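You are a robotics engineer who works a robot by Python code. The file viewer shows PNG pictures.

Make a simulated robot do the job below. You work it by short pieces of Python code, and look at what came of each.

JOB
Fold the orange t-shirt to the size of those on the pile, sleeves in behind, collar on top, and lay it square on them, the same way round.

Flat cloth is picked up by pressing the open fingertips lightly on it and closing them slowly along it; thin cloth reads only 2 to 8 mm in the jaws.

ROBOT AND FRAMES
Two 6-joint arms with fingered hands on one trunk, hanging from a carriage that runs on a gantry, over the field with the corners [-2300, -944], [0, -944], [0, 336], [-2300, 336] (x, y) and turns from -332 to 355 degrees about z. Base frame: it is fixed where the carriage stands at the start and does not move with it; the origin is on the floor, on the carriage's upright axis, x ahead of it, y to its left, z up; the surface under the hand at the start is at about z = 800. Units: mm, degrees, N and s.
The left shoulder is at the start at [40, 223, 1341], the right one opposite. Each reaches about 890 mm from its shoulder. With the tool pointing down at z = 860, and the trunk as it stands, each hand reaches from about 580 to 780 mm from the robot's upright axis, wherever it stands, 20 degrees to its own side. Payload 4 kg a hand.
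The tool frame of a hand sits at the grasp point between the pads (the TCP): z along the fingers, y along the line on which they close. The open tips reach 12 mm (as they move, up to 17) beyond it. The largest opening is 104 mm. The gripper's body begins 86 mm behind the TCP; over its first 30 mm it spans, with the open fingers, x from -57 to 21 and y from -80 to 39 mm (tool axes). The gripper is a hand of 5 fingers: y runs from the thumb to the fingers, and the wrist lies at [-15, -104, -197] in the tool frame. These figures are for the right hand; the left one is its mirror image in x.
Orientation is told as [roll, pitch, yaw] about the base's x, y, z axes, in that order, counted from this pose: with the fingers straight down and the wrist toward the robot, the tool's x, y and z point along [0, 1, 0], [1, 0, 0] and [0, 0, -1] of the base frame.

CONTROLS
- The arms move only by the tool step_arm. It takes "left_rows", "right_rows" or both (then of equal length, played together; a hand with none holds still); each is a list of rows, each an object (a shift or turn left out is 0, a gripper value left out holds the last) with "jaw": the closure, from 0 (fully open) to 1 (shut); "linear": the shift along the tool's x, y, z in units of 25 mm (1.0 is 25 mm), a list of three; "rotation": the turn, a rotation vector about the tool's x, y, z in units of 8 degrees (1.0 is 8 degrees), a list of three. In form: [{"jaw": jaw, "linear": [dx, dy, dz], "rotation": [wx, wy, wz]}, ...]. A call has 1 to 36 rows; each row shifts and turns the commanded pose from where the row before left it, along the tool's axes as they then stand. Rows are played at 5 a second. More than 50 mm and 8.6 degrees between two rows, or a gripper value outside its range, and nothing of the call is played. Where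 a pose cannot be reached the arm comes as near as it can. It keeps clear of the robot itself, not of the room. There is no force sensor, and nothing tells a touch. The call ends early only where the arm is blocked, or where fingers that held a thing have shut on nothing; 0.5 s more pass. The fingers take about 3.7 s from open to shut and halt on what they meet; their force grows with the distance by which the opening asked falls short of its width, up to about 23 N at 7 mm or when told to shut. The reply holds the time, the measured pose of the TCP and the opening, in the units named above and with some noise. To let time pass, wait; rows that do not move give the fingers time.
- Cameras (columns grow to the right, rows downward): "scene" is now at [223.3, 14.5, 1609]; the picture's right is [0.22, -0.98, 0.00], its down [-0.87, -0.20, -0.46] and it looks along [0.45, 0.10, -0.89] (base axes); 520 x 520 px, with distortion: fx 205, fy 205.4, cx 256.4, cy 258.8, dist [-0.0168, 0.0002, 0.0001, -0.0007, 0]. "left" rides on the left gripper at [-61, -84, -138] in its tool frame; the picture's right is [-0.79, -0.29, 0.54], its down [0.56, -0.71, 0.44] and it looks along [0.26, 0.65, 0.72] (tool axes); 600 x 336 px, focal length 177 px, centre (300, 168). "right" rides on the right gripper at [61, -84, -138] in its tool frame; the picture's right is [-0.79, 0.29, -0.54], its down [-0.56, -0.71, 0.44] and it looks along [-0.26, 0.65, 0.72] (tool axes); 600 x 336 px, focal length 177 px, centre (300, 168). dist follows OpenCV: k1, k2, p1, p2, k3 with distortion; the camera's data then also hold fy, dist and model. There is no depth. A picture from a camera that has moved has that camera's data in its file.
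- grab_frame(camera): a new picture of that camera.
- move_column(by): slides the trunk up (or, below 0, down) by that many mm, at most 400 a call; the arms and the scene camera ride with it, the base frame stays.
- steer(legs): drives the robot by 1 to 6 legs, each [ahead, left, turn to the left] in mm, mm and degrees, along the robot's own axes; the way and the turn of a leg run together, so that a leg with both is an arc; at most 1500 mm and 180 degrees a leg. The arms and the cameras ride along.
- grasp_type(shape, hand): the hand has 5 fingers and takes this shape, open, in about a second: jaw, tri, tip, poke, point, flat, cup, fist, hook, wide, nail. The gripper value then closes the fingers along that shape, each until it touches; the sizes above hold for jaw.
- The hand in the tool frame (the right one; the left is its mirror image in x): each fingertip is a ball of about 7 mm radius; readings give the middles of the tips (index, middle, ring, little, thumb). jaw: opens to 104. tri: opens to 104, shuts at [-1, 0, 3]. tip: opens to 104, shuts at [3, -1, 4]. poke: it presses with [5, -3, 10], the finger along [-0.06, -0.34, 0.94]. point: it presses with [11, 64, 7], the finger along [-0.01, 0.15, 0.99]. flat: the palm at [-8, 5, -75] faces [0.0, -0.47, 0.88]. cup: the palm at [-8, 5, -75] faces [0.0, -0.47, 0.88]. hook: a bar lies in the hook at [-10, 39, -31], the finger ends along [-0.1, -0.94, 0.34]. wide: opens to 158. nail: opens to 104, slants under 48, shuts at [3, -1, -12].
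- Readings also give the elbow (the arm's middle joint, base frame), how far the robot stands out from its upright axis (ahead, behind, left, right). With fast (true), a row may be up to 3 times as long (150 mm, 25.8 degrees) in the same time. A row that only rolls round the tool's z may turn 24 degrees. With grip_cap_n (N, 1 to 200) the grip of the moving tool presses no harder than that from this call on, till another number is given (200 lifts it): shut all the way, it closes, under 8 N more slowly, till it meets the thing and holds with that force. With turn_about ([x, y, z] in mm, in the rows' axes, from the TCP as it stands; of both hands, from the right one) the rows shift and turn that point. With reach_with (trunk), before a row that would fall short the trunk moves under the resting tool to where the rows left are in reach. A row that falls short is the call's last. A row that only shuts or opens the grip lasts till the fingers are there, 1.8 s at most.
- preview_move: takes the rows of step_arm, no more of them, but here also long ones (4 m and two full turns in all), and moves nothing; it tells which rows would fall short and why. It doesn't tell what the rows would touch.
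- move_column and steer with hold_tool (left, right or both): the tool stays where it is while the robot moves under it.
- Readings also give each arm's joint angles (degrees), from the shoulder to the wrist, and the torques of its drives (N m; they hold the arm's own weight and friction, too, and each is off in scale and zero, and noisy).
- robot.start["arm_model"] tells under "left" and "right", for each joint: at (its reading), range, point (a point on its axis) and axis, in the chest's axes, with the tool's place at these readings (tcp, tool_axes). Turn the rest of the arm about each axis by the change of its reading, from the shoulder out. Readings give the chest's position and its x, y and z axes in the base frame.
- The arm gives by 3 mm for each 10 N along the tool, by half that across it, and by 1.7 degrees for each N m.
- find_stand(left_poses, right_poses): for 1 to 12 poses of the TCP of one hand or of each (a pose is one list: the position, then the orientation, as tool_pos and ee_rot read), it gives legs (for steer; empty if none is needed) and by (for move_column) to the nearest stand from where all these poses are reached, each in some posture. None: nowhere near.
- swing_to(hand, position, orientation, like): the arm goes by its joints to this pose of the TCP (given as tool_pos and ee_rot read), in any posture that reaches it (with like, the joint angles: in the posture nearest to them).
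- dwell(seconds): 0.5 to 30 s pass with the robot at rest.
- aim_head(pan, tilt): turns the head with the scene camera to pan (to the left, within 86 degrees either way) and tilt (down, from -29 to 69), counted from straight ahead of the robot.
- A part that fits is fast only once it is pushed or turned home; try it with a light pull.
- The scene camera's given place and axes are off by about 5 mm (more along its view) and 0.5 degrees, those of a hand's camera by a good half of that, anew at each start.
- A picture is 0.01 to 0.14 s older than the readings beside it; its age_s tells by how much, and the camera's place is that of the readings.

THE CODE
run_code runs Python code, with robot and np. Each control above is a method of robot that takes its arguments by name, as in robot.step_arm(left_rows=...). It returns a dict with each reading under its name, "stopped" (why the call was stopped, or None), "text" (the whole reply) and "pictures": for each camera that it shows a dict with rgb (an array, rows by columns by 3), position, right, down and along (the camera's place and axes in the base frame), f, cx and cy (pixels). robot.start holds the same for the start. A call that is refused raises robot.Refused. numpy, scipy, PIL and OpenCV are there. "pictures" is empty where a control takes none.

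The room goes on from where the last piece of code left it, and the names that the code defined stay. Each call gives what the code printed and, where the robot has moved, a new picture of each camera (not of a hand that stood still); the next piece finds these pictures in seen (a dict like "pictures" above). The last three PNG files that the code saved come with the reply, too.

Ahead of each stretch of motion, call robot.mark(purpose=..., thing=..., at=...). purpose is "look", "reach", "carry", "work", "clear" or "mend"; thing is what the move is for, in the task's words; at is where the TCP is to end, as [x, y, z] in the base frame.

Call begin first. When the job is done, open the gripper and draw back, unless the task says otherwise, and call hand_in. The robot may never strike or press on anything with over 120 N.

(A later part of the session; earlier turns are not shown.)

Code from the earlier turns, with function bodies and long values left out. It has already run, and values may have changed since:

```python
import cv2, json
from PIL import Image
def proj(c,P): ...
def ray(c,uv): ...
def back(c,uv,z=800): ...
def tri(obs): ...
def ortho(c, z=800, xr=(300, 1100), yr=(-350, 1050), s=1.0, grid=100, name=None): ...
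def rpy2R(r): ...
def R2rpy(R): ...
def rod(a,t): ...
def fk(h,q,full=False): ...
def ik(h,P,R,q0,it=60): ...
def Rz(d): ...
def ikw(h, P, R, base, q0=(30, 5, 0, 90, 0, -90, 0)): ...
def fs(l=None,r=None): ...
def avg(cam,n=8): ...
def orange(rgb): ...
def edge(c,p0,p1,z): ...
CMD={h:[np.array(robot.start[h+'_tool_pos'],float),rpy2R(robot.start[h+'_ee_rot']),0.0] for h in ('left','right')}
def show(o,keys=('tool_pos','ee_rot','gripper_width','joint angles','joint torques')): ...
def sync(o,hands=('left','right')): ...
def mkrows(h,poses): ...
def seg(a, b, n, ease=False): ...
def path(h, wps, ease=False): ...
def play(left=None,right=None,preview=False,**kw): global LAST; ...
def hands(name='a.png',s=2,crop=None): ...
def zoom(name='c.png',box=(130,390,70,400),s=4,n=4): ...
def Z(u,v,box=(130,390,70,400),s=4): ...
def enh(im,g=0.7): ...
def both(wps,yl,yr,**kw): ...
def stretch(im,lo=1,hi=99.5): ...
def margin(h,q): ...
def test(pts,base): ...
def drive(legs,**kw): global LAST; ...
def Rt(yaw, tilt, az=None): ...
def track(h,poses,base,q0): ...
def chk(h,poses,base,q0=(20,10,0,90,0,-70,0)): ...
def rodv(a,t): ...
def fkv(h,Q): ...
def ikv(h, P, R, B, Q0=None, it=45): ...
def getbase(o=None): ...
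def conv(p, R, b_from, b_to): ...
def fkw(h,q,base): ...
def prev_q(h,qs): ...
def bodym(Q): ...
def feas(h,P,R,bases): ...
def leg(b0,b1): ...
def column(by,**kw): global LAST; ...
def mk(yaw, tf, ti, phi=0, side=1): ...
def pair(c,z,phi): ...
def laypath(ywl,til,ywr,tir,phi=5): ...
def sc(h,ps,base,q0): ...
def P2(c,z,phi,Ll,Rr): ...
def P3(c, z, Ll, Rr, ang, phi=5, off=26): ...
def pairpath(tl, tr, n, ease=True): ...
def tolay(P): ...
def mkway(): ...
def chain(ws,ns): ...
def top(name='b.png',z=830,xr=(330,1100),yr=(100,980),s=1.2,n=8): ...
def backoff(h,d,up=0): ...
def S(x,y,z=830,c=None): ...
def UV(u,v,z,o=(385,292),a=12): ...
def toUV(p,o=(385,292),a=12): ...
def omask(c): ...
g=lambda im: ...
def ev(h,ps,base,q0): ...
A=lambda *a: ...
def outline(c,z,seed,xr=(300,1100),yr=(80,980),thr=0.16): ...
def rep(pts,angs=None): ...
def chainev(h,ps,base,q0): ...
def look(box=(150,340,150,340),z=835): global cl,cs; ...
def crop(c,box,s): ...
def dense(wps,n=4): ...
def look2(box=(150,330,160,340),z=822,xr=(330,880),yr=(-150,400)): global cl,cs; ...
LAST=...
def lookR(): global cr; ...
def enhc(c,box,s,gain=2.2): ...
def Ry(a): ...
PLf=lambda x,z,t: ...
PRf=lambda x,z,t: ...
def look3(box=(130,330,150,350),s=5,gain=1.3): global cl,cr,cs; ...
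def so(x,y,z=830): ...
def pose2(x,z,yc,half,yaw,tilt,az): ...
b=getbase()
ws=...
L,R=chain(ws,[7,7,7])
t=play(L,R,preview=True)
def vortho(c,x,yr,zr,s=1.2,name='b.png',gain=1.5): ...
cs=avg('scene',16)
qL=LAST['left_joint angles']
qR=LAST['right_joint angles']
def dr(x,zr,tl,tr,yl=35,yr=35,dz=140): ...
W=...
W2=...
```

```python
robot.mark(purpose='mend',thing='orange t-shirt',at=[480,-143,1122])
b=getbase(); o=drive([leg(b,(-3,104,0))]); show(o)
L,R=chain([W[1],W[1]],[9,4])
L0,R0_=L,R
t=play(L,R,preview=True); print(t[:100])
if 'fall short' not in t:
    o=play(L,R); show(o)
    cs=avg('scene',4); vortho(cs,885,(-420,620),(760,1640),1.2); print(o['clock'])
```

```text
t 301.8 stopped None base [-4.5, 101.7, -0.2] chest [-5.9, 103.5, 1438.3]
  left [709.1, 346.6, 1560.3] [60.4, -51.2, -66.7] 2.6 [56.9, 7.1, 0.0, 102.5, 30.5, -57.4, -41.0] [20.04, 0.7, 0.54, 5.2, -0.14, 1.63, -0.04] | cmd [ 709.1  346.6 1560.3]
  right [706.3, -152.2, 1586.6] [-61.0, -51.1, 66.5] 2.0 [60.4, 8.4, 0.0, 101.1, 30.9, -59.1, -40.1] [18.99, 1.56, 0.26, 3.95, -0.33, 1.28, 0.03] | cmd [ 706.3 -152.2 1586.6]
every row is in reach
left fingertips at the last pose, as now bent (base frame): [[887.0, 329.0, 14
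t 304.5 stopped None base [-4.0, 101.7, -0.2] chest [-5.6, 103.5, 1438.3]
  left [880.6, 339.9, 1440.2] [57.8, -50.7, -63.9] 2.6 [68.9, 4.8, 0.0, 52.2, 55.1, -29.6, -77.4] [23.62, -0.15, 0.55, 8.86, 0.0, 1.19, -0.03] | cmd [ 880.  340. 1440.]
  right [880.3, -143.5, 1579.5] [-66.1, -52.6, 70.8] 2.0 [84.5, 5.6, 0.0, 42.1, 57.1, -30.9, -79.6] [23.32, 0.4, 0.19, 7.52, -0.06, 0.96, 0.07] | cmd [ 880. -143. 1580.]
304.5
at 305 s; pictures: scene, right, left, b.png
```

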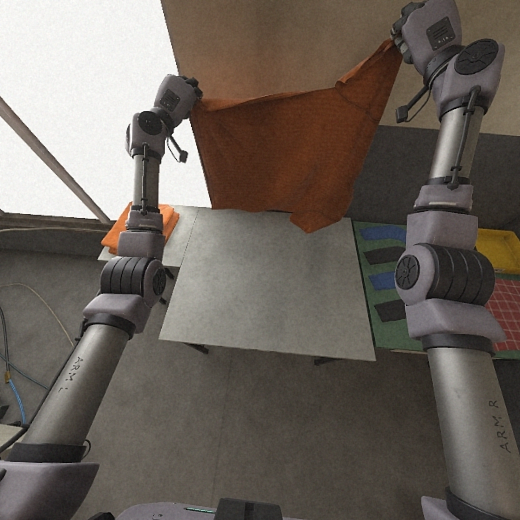

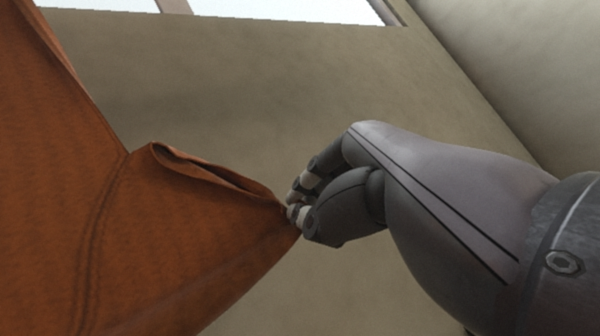

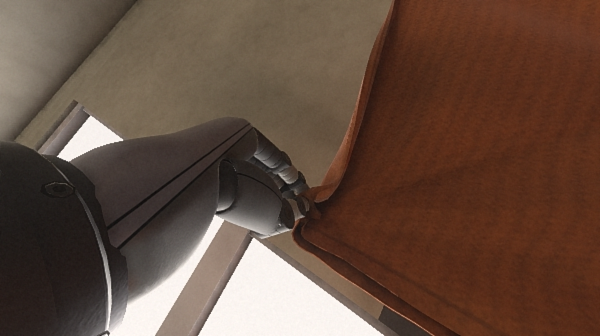

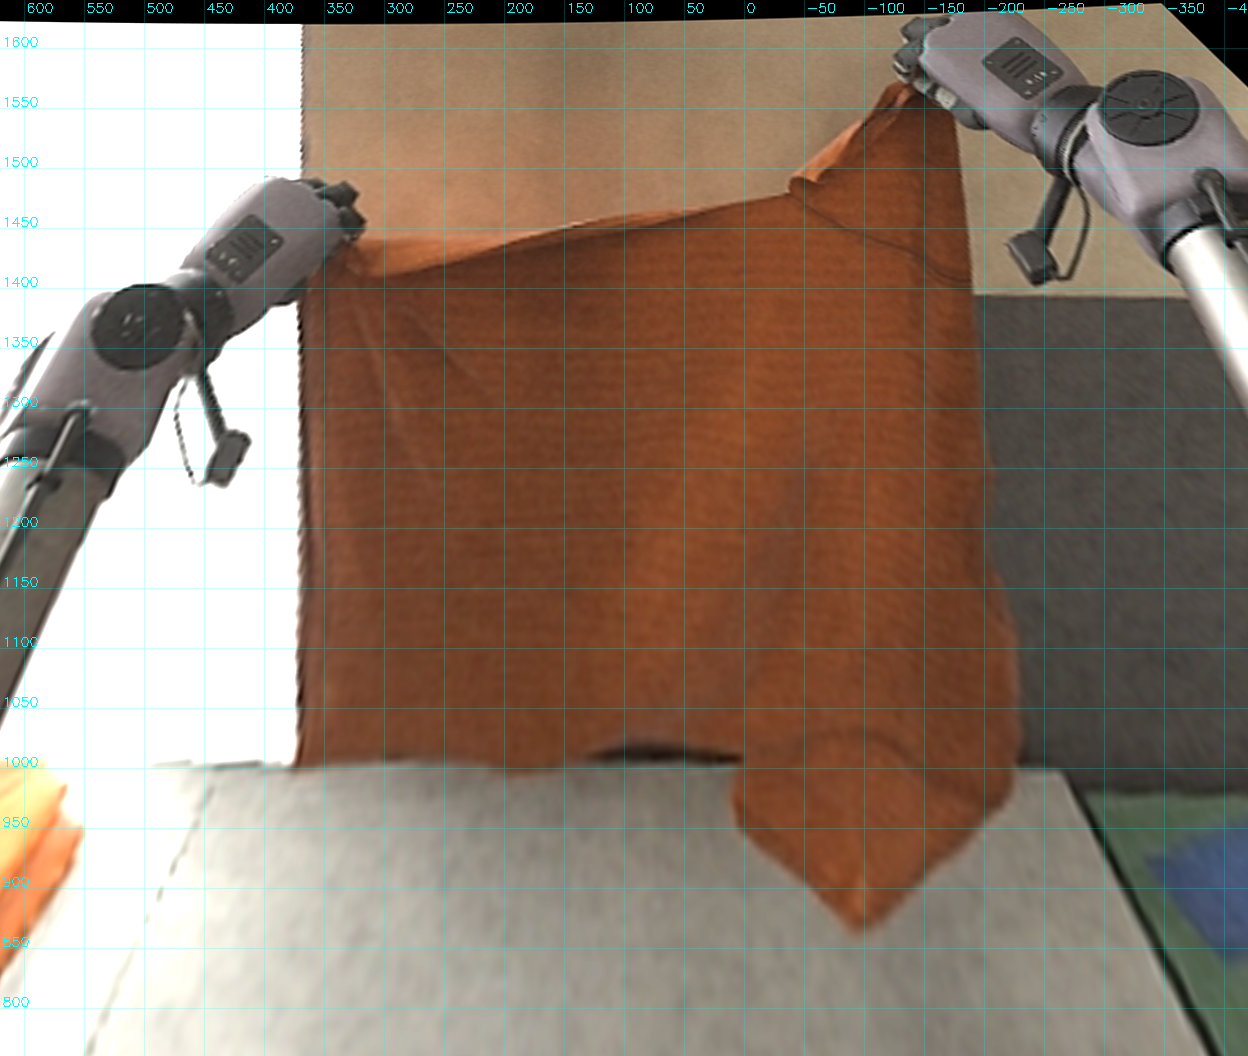

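```python
L,R=chain([dr(868,1560,68,74),W[2],W[3],dr(520,1165,15,25,43,43,dz=148)],[2,9,9,6])
t=play(L,R,preview=True); print(t[:100])
if 'fall short' not in t:
    o=play(L,R); show(o)
    cs=avg('scene',8); Image.fromarray(enhc(cs,(170,360,140,400),4,1.3)).save('c.png'); ortho(cs,z=804,xr=(300,1000),yr=(-400,450),s=1.4,grid=50,name='b.png'); hands('a.png',1.6)
```

```text
every row is in reach
left fingertips at the last pose, as now bent (base frame): [[525.0, 328.0, 10
t 314.2 stopped None base [-4.0, 101.7, -0.2] chest [-5.6, 103.5, 1438.3]
  left [520.3, 339.1, 1016.8] [10.4, -11.0, -44.1] 2.6 [6.1, 8.4, 0.0, 110.3, 32.4, -72.6, -41.4] [12.04, 1.82, 0.79, 8.22, -0.38, 1.19, -0.11] | cmd [ 520.  340. 1017.]
  right [520.6, -142.8, 1165.2] [-17.6, -18.1, 45.7] 2.0 [10.7, 15.9, 0.0, 128.2, 35.8, -80.5, -30.1] [10.3, 4.11, 0.24, 5.43, -0.64, 1.02, 0.08] | cmd [ 520. -143. 1165.]
at 315 s; pictures: scene, right, left, c.png, b.png, a.png
```

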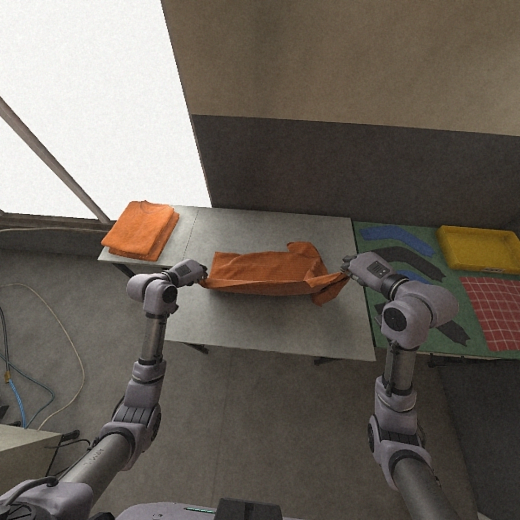

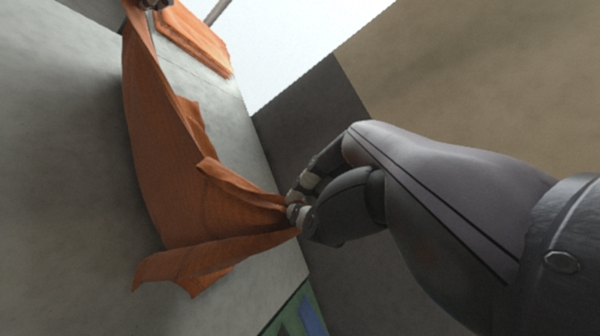

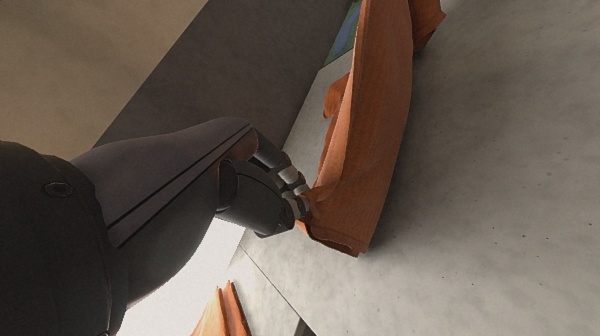

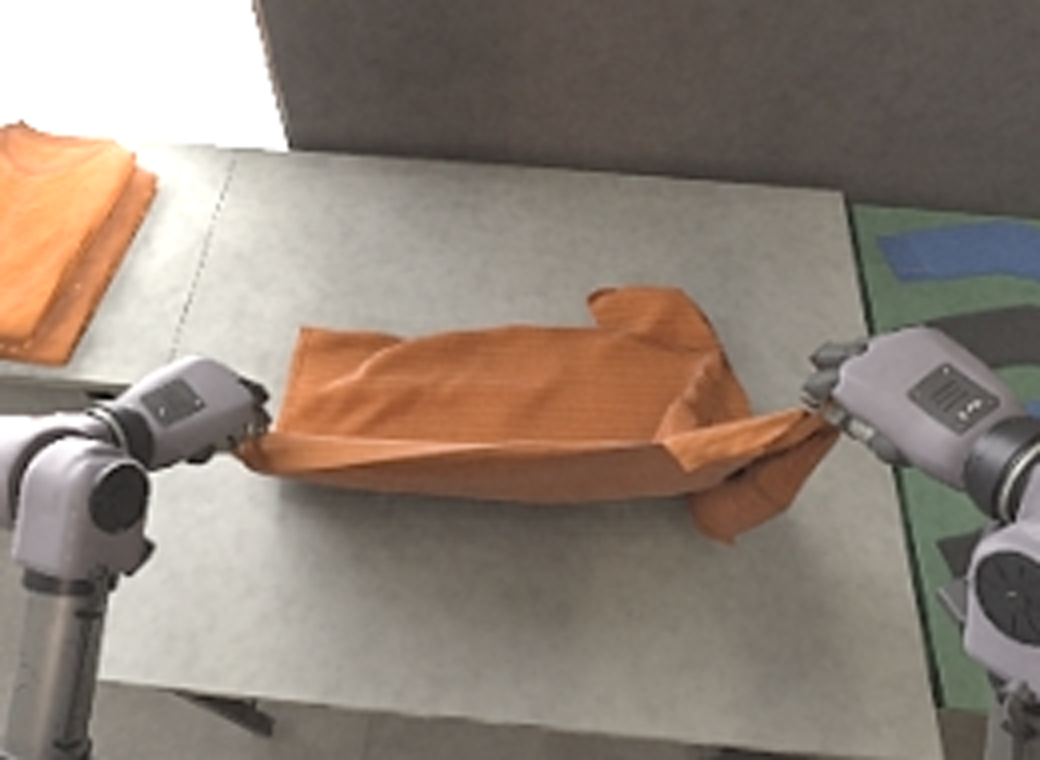

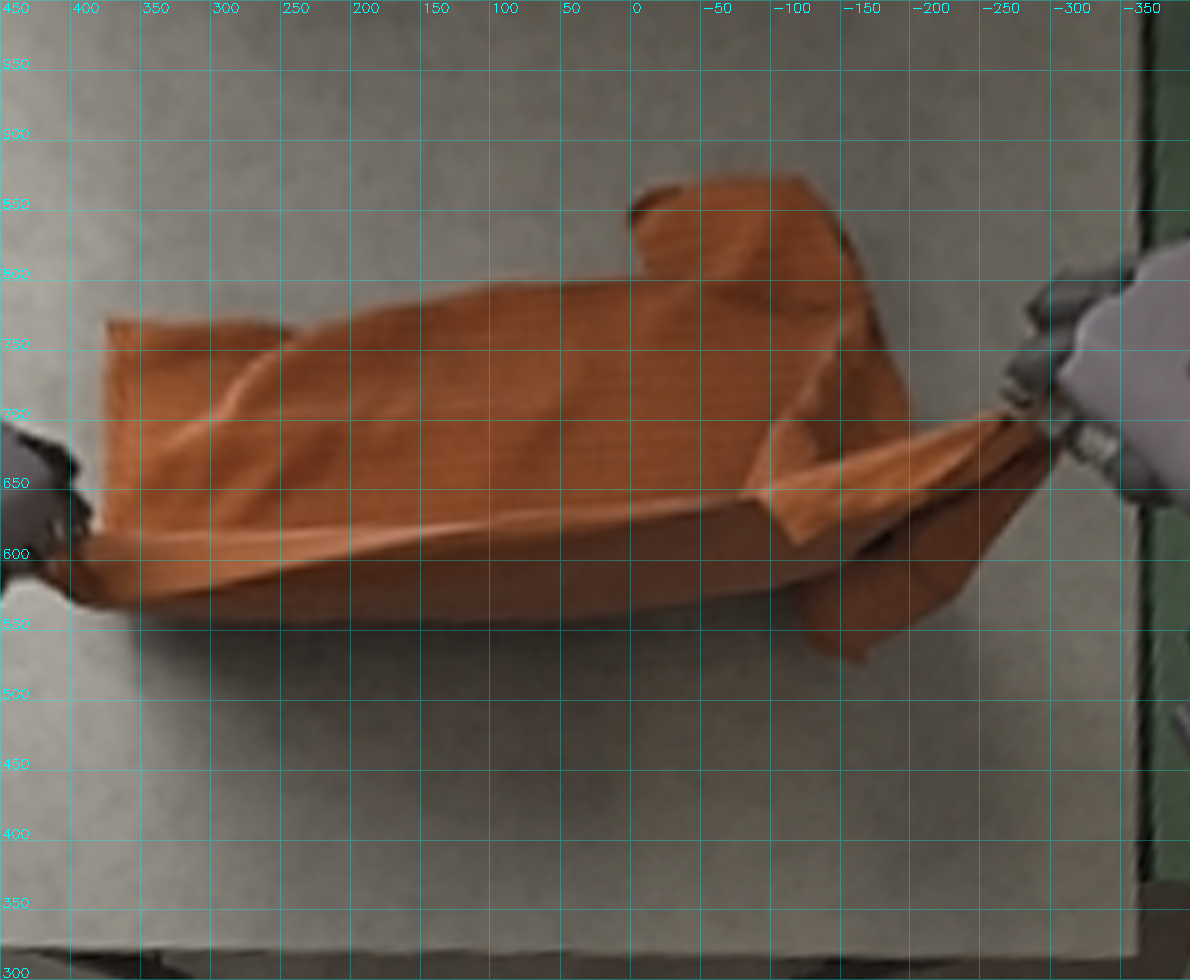

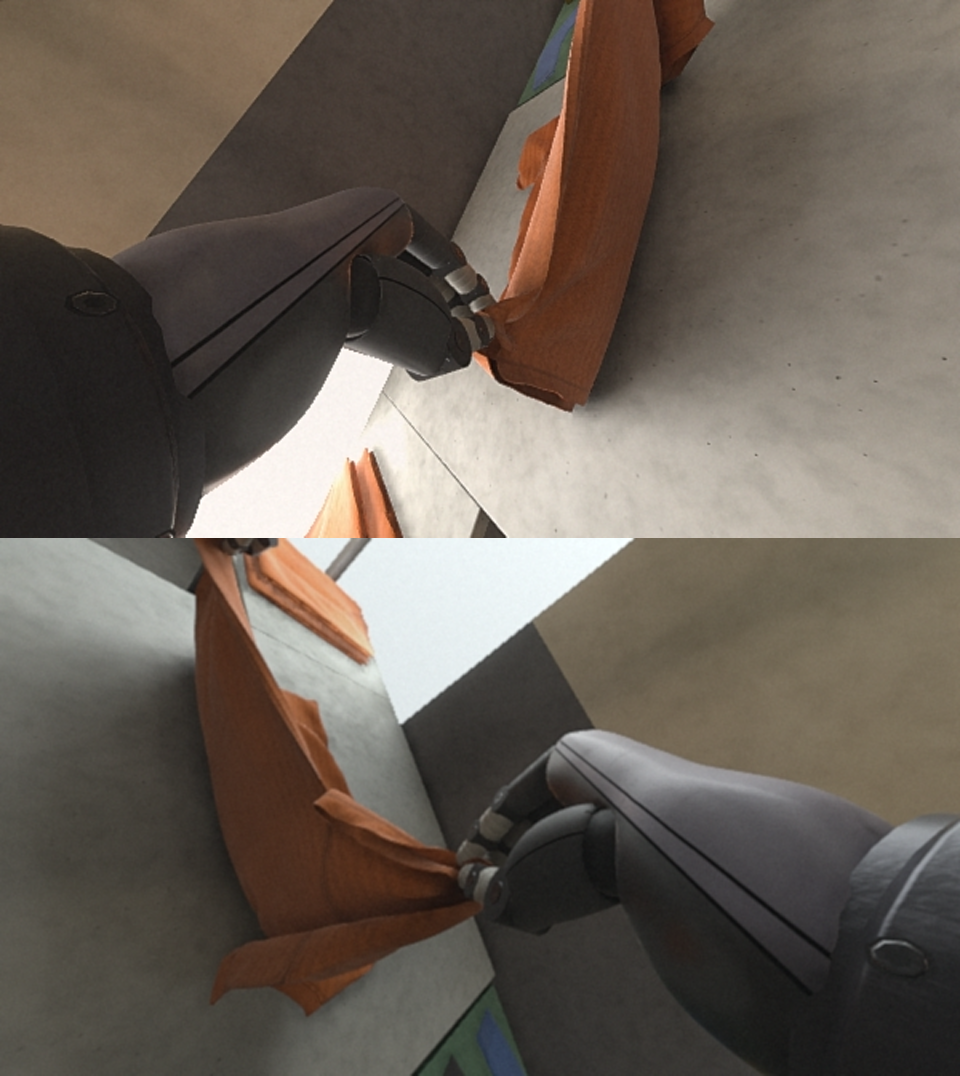

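```python
cs=avg('scene',16); cr=avg('right',8); cl=avg('left',8)
Image.fromarray(enhc(cs,(232,312,275,360),12,1.5)).save('c.png')
Image.fromarray(enhc(cr,(60,320,100,330),4,1.7)).save('a.png')
Image.fromarray(enhc(cl,(0,150,300,470),6,1.5)).save('b.png')
print(cr['position'],cl['position'],cs['position'])
print('peak1',tri([(cr,(133,291)),(cl,(446,14)),(cs,(140+733/4,170+543/4))]))
print('peak2',tri([(cr,(193,298)),(cs,(140+787/4,170+510/4))]))
```

```text
[ 369.1 -155.7 1246. ] [ 385.7  351.8 1122.8] [ 222.6  109.  1709.8]
peak1 (array([ 512.9, -155.7,  847.9]), [array([ 3.4, -2. ]), array([ 3.2, -0.9]), array([ 0.1, -0.3])])
peak2 (array([ 531. , -192.7,  933.7]), [array([-8.9, -0.3]), array([ 1.7, -2.3])])
at 315 s; pictures: c.png, a.png, b.png
```

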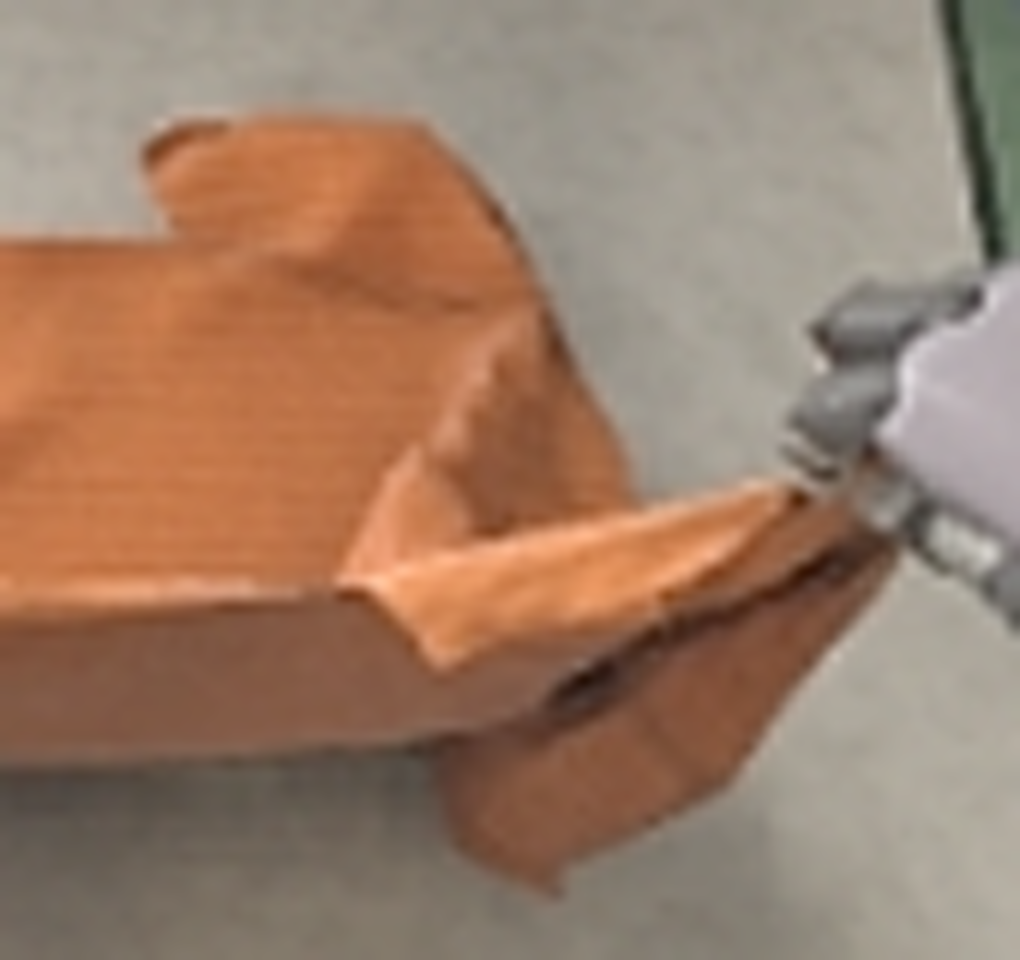

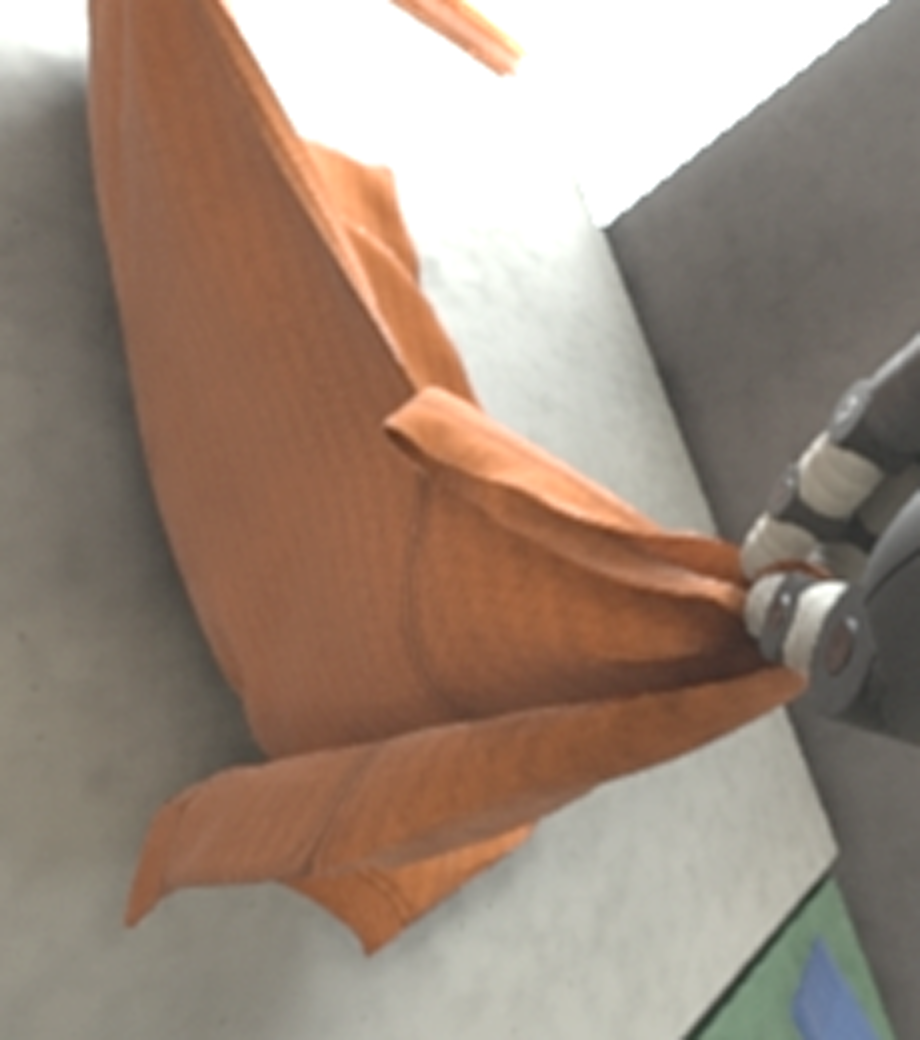

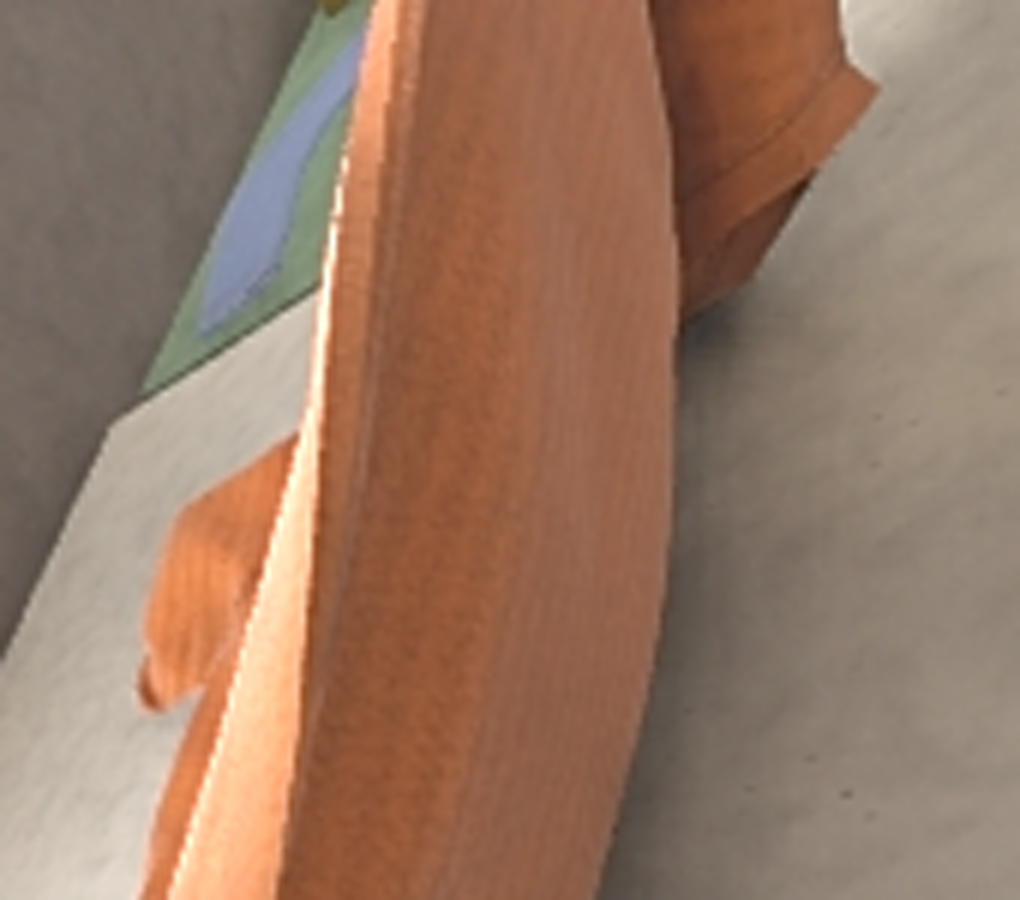

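```python
qL=LAST['left_joint angles'];qR=LAST['right_joint angles']
X0=505;Yc=-300
Rm=np.array([-365,180.]);Lm=np.array([-222,668.]); n2=np.array([np.cos(np.radians(-16)),np.sin(np.radians(-16))])
def lay(h,tilt,yaw=35,de=0):
    out=[]
    for m,s in ((Lm,-1),(Rm,1)):
        p=np.array([X0,Yc])+m+(h-de)*n2
        out.append((A(p[0],p[1],803+h),Rt(s*yaw-16,tilt,-16)))
    return tuple(out)
cur=((CMD['left'][0],CMD['left'][1]),(CMD['right'][0],CMD['right'][1]))
for base in ((-3,104,-16,1438),(-3,130,-16,1438),(-3,104,-18,1438),(-3,130,-18,1438)):
  for de in (65,85):
    Wp=[cur,lay(500,50,40,de=40),lay(760,76,30,de=de),lay(690,72,30,de=de-65),lay(560,58),lay(330,28,42)]
    print(base,de,Wp[2][0][0],Wp[2][1][0])
    for i,h in enumerate(('left','right')):
        m,Q,E=chainev(h,[cur[i]]+dense([w[i] for w in Wp],3),base,(qL,qR)[i]); print('  ',h,m.round(0))
```

```text
(-3, 104, -16, 1438) 65 [ 951.1  176.4 1563. ] [ 808.1 -311.6 1563. ]
   left [23. 21. 25. 34. 42. 39. -9. -5. 26. 32. 38. 40. 39. 40. 30. 23.]
   right [-2.  2.  6.  9. 15. 19. 21. 20. 20. 20. 19. 18. 15. 10.  6.  4.]
(-3, 104, -16, 1438) 85 [ 931.9  181.9 1563. ] [ 788.9 -306.1 1563. ]
   left [23. 21. 25. 34. 42. 40. 37. 37. 37. 37. 38. 40. 39. 40. 30. 23.]
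   right [-2.  2.  6.  9. 15. 19. 20. 20. 20. 19. 19. 17. 15. 10.  6.  4.]
(-3, 130, -16, 1438) 65 [ 951.1  176.4 1563. ] [ 808.1 -311.6 1563. ]
   left [ 22.  21.  25.  34.  37.  36. -10.  -4.  22.  31.  35.  36.  36.  36.  30.  23.]
   right [ 4.  8. 12. 15. 20. 22. 24. 23. 23. 23. 22. 22. 19. 16. 12. 12.]
(-3, 130, -16, 1438) 85 [ 931.9  181.9 1563. ] [ 788.9 -306.1 1563. ]
   left [22. 21. 25. 34. 38. 36. 34. 34. 34. 34. 35. 36. 36. 36. 30. 23.]
   right [ 4.  8. 12. 15. 19. 22. 23. 23. 23. 22. 22. 21. 19. 16. 12. 12.]
(-3, 104, -18, 1438) 65 [ 951.1  176.4 1563. ] [ 808.1 -311.6 1563. ]
   left [22. 21. 24. 33. 45. 42. 19. 32. 37. 39. 41. 42. 42. 39. 28. 22.]
   right [-4. -1.  3.  7. 13. 17. 19. 19. 18. 18. 17. 16. 12.  8.  3.  1.]
(-3, 104, -18, 1438) 85 [ 931.9  181.9 1563. ] [ 788.9 -306.1 1563. ]
   left [22. 21. 24. 33. 45. 43. 39. 39. 40. 40. 41. 42. 42. 39. 28. 22.]
   right [-4. -1.  3.  7. 12. 16. 18. 18. 17. 17. 17. 15. 12.  8.  3.  1.]
(-3, 130, -18, 1438) 65 [ 951.1  176.4 1563. ] [ 808.1 -311.6 1563. ]
   left [21. 20. 24. 33. 41. 39. -1. 30. 36. 37. 38. 39. 38. 39. 28. 21.]
   right [ 2.  6.  9. 12. 17. 20. 22. 22. 21. 21. 20. 19. 17. 13.  9.  8.]
(-3, 130, -18, 1438) 85 [ 931.9  181.9 1563. ] [ 788.9 -306.1 1563. ]
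   left [21. 20. 24. 33. 41. 39. 37. 37. 37. 37. 38. 39. 38. 39. 28. 21.]
   right [ 2.  6.  9. 12. 17. 20. 21. 21. 20. 20. 20. 19. 17. 13.  9.  8.]
at 315 s; pictures: none, as the robot has not moved
```

```python
Wp=[lay(500,50,40,de=40),lay(760,76,30,de=75),lay(690,72,30,de=8),lay(560,58),lay(330,28,42)]
robot.mark(purpose='mend',thing='orange t-shirt',at=[float(v) for v in Wp[1][1][0]])
b=getbase(); o=drive([leg(b,(-6,140,-17))],hold_tool='both'); show(o)
L,R=chain([Wp[0],Wp[1],Wp[1]],[8,9,4])
t=play(L,R,preview=True); print(t[:200])
if 'fall short' not in t:
    o=play(L,R); show(o)
    cs=avg('scene',6); Image.fromarray(enhc(cs,(20,290,130,420),4,1.5)).save('c.png'); hands('a.png',1.6)
```

```text
t 318.1 stopped None base [-4.0, 139.2, -16.6] chest [-7.0, 138.8, 1438.3]
  left [518.2, 340.2, 1017.1] [10.2, -11.0, -43.7] 2.6 [-14.7, 31.2, 0.0, 122.1, 30.7, -54.1, -13.0] [6.97, 6.95, 0.94, 7.51, -0.82, 1.13, -0.1] | cmd [ 518.2  340.2 1017.1]
  right [521.5, -142.0, 1165.0] [-17.6, -17.9, 45.9] 2.0 [25.2, -7.9, 0.0, 111.1, 29.9, -90.7, -52.2] [14.12, -1.78, 0.3, 6.14, -0.01, 0.87, 0.08] | cmd [ 521.5 -142.  1165. ]
every row is in reach
left fingertips at the last pose, as now bent (base frame): [[945.0, 168.0, 1568.0], [950.0, 182.0, 1575.0], [953.0, 199.0, 1578.0], [947.0, 216.0, 1591.0], [942.0, 180.0, 1563.0
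t 322.9 stopped None base [-3.9, 139.2, -16.6] chest [-6.8, 139.0, 1438.3]
  left [941.2, 179.6, 1563.0] [63.3, -57.0, -83.1] 2.0 [92.7, 12.3, 0.0, 22.3, 81.6, -29.0, -101.7] [24.21, -0.36, 0.5, 9.36, 0.43, 0.77, -0.1] | cmd [ 941.5  179.2 1563. ]
  right [799.1, -307.8, 1563.0] [-63.6, -57.0, 51.3] 2.3 [84.2, 0.5, 0.0, 38.2, 56.0, -22.8, -78.2] [23.49, 0.51, 0.24, 7.66, -0.18, 0.87, 0.05] | cmd [ 798.5 -308.8 1563. ]
at 324 s; pictures: scene, right, left, c.png, a.png
```

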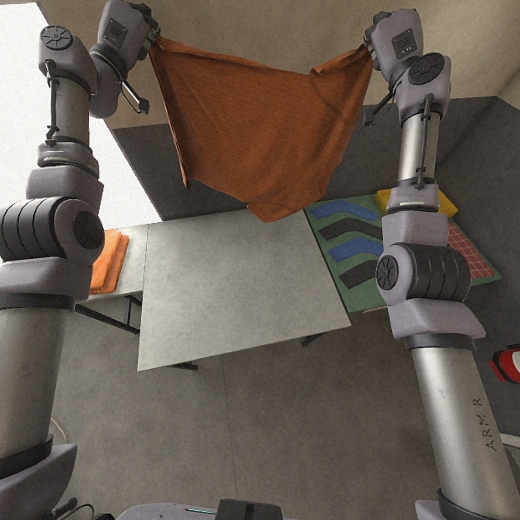

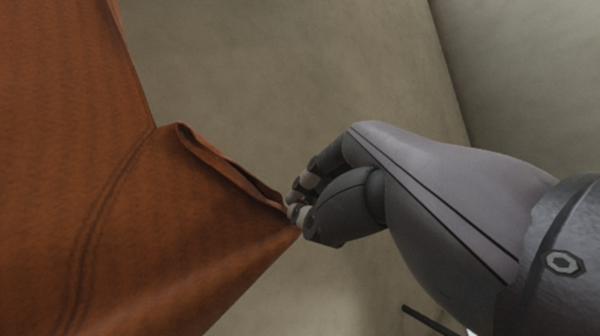

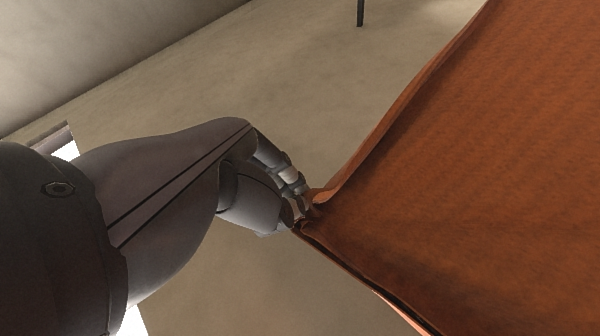

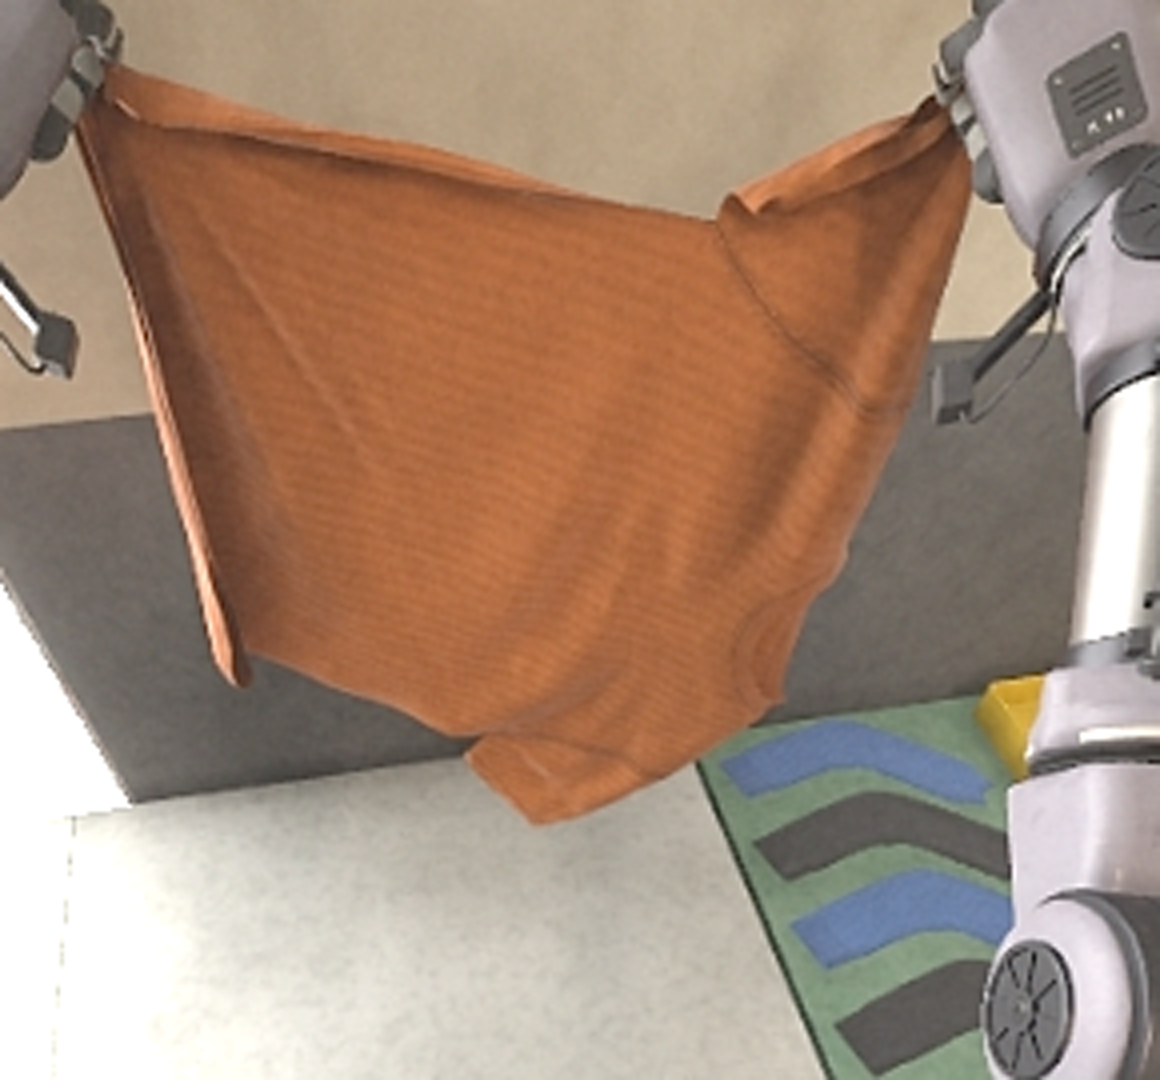

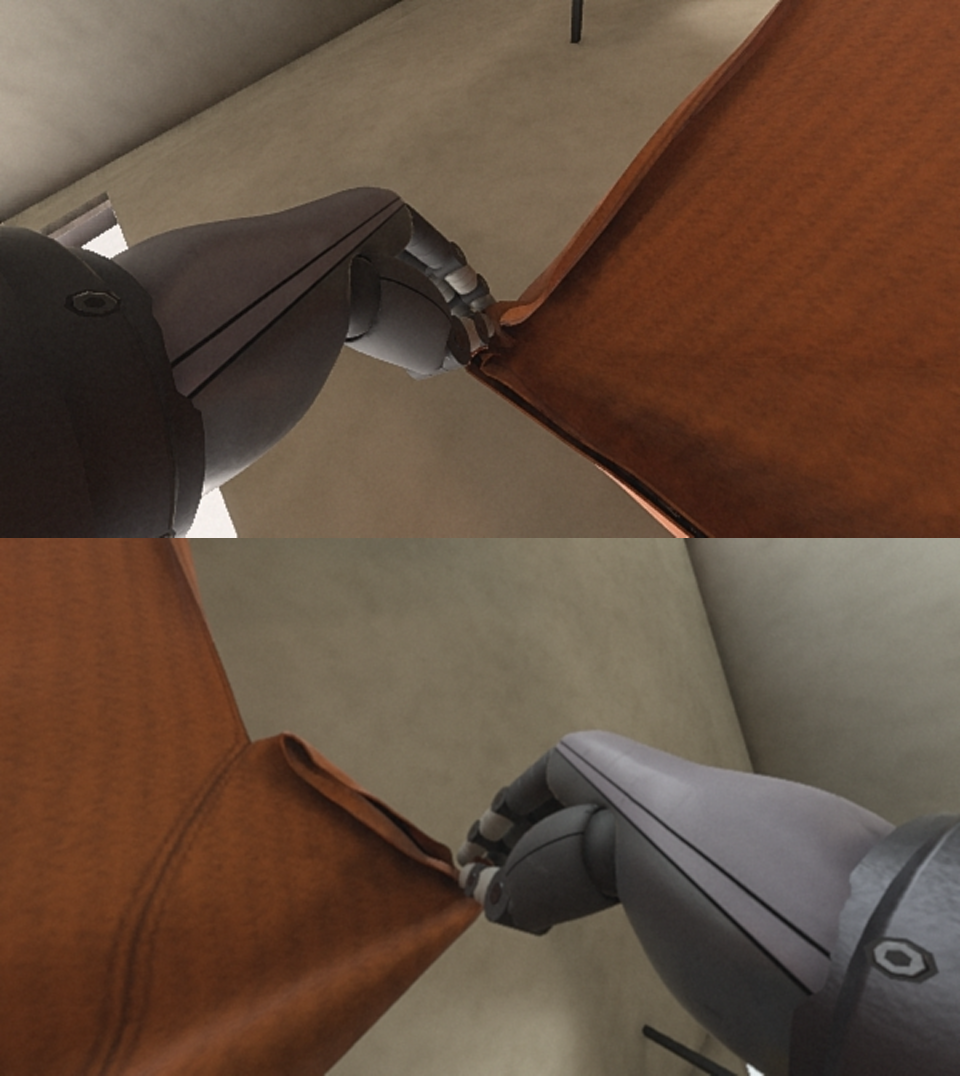

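```python
ws=[lay(728,74,30,de=43),lay(685,70,30,de=36),lay(560,58,de=10),lay(505,52,37,de=5)]
robot.mark(purpose='mend',thing='orange t-shirt',at=[float(v) for v in ws[-1][1][0]])
L,R=chain(ws,[2,3,7,3])
t=play(L,R,preview=True); print(t[:100])
if 'fall short' not in t:
    o=play(L,R); show(o)
    cs=avg('scene',6); Image.fromarray(enhc(cs,(110,300,130,400),4.5,1.5)).save('c.png'); hands('a.png',1.6)
```

```text
every row is in reach
left fingertips at the last pose, as now bent (base frame): [[768.0, 218.0, 13
t 327.1 stopped None base [-3.9, 139.2, -16.6] chest [-6.7, 139.0, 1438.6]
  left [764.1, 230.6, 1308.3] [38.0, -39.2, -66.9] 2.0 [34.6, 18.6, 0.0, 100.8, 41.4, -52.7, -42.6] [18.27, 4.53, 0.82, 7.04, -0.27, 1.45, -0.12] | cmd [ 763.6  230.2 1308. ]
  right [621.0, -257.1, 1308.6] [-37.6, -39.2, 34.8] 2.3 [36.0, -0.5, 0.0, 102.5, 25.8, -58.2, -45.7] [17.13, -0.3, 0.13, 6.36, -0.48, 1.08, 0.07] | cmd [ 620.6 -257.8 1308. ]
at 328 s; pictures: scene, right, left, c.png, a.png
```

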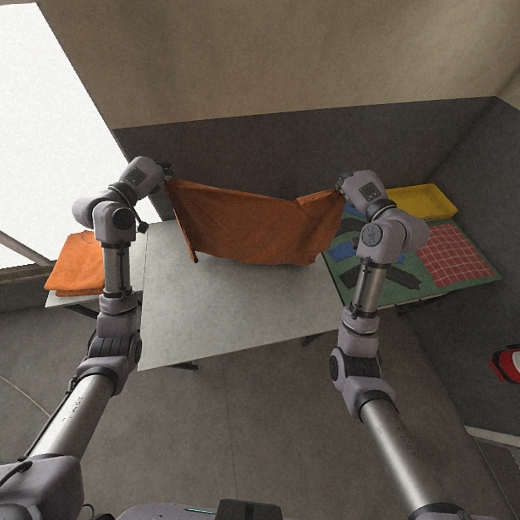

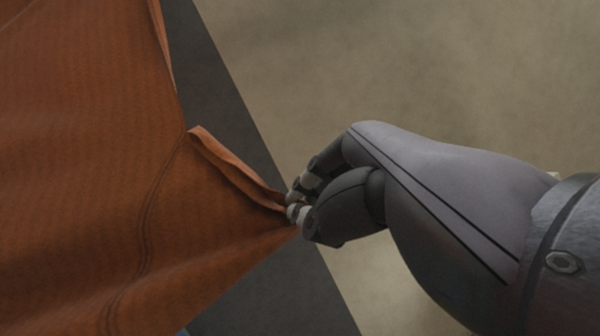

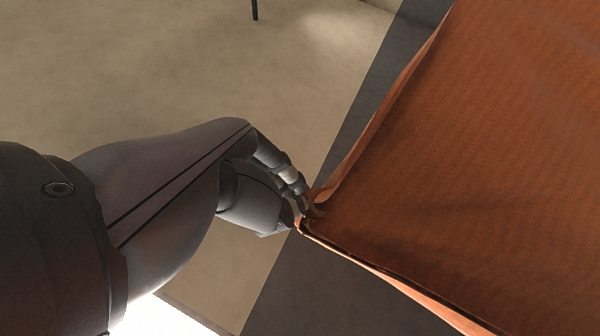

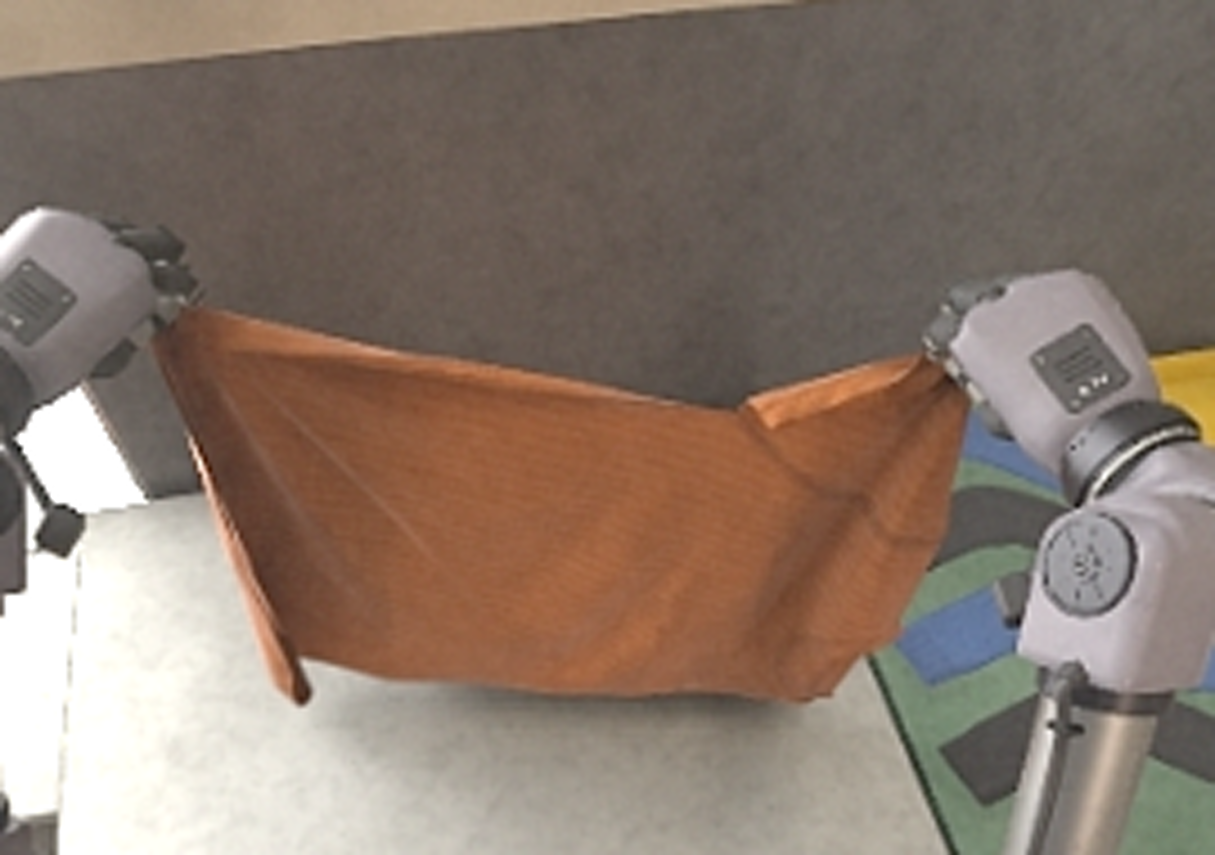

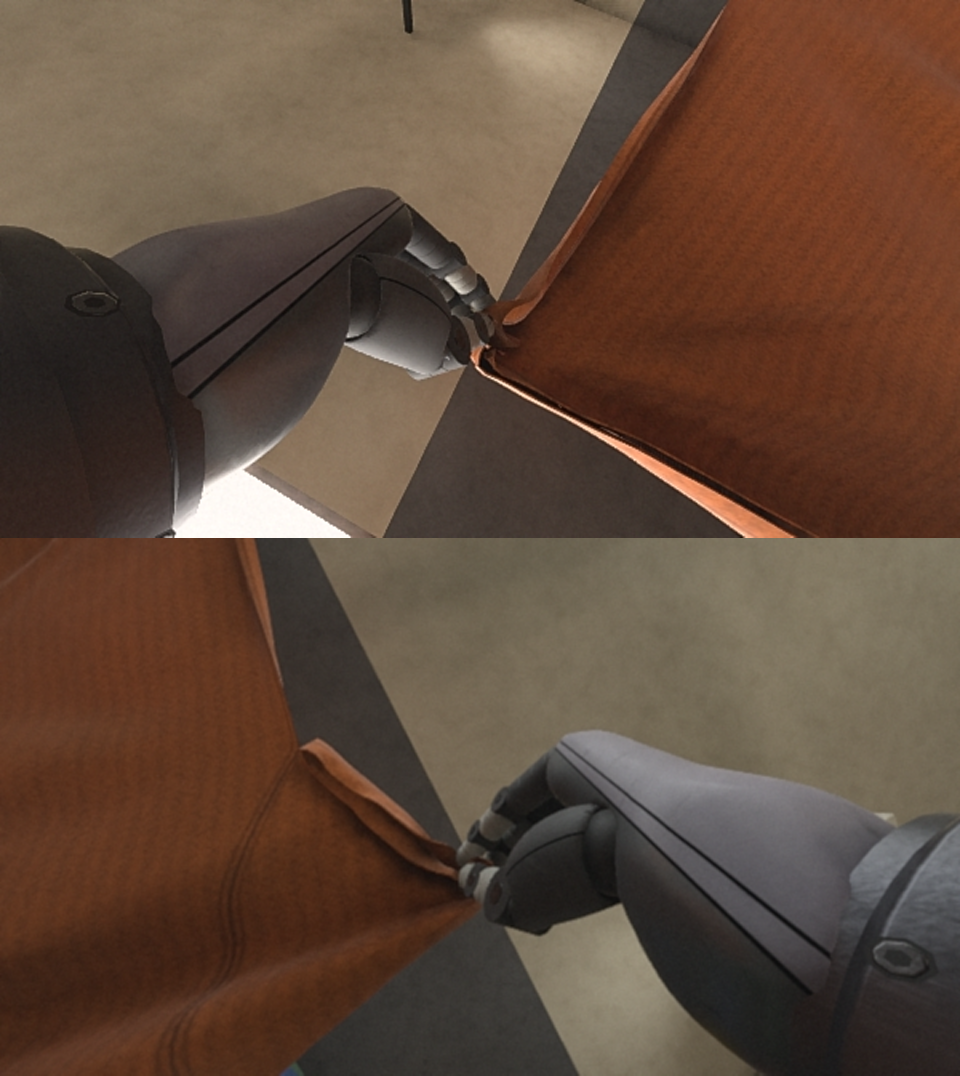

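```python
def lay2(pt,phi,tl,tr,yl=38,yr=38,de=0,az=-12):
    n=np.array([np.cos(np.radians(-phi)),np.sin(np.radians(-phi))]); out=[]
    for m,s,t_,y_ in ((Lm,-1,tl,yl),(Rm,1,tr,yr)):
        h=(np.array(pt)-m)@n; p=np.array([X0,Yc])+m+(h-de)*n
        out.append((A(p[0],p[1],803+h),Rt(s*y_+az,t_,az)))
    return tuple(out)
w1=lay2((118,15),8,42,52,45,42,de=8); print(w1[0][0],w1[1][0])
robot.mark(purpose='mend',thing='orange t-shirt',at=[float(v) for v in w1[0][0]])
L,R=chain([w1],[6])
t=play(L,R,preview=True); print(t[:100])
if 'fall short' not in t:
    o=play(L,R); show(o)
    cs=avg('scene',6); Image.fromarray(enhc(cs,(140,310,130,380),5,1.5)).save('c.png'); hands('a.png',1.6)
```

```text
[ 698.5  309.6 1230.6] [ 628.5 -188.6 1304.3]
every row is in reach
left fingertips at the last pose, as now bent (base frame): [[702.0, 297.0, 12
t 329.4 stopped None base [-3.9, 139.2, -16.6] chest [-6.7, 138.9, 1438.5]
  left [699.0, 309.7, 1231.8] [32.5, -28.4, -65.5] 2.0 [18.7, 36.2, 0.0, 110.8, 51.6, -53.1, -37.2] [14.3, 8.44, 1.02, 5.84, -0.5, 1.38, -0.14] | cmd [ 698.5  309.6 1230.6]
  right [628.4, -188.1, 1305.1] [-40.5, -35.9, 43.6] 2.3 [36.1, -9.1, 0.0, 103.6, 24.5, -63.8, -54.7] [17.27, -1.63, 0.23, 6.23, -0.17, 1.08, 0.07] | cmd [ 628.5 -188.6 1304.3]
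at 330 s; pictures: scene, right, left, c.png, a.png
```

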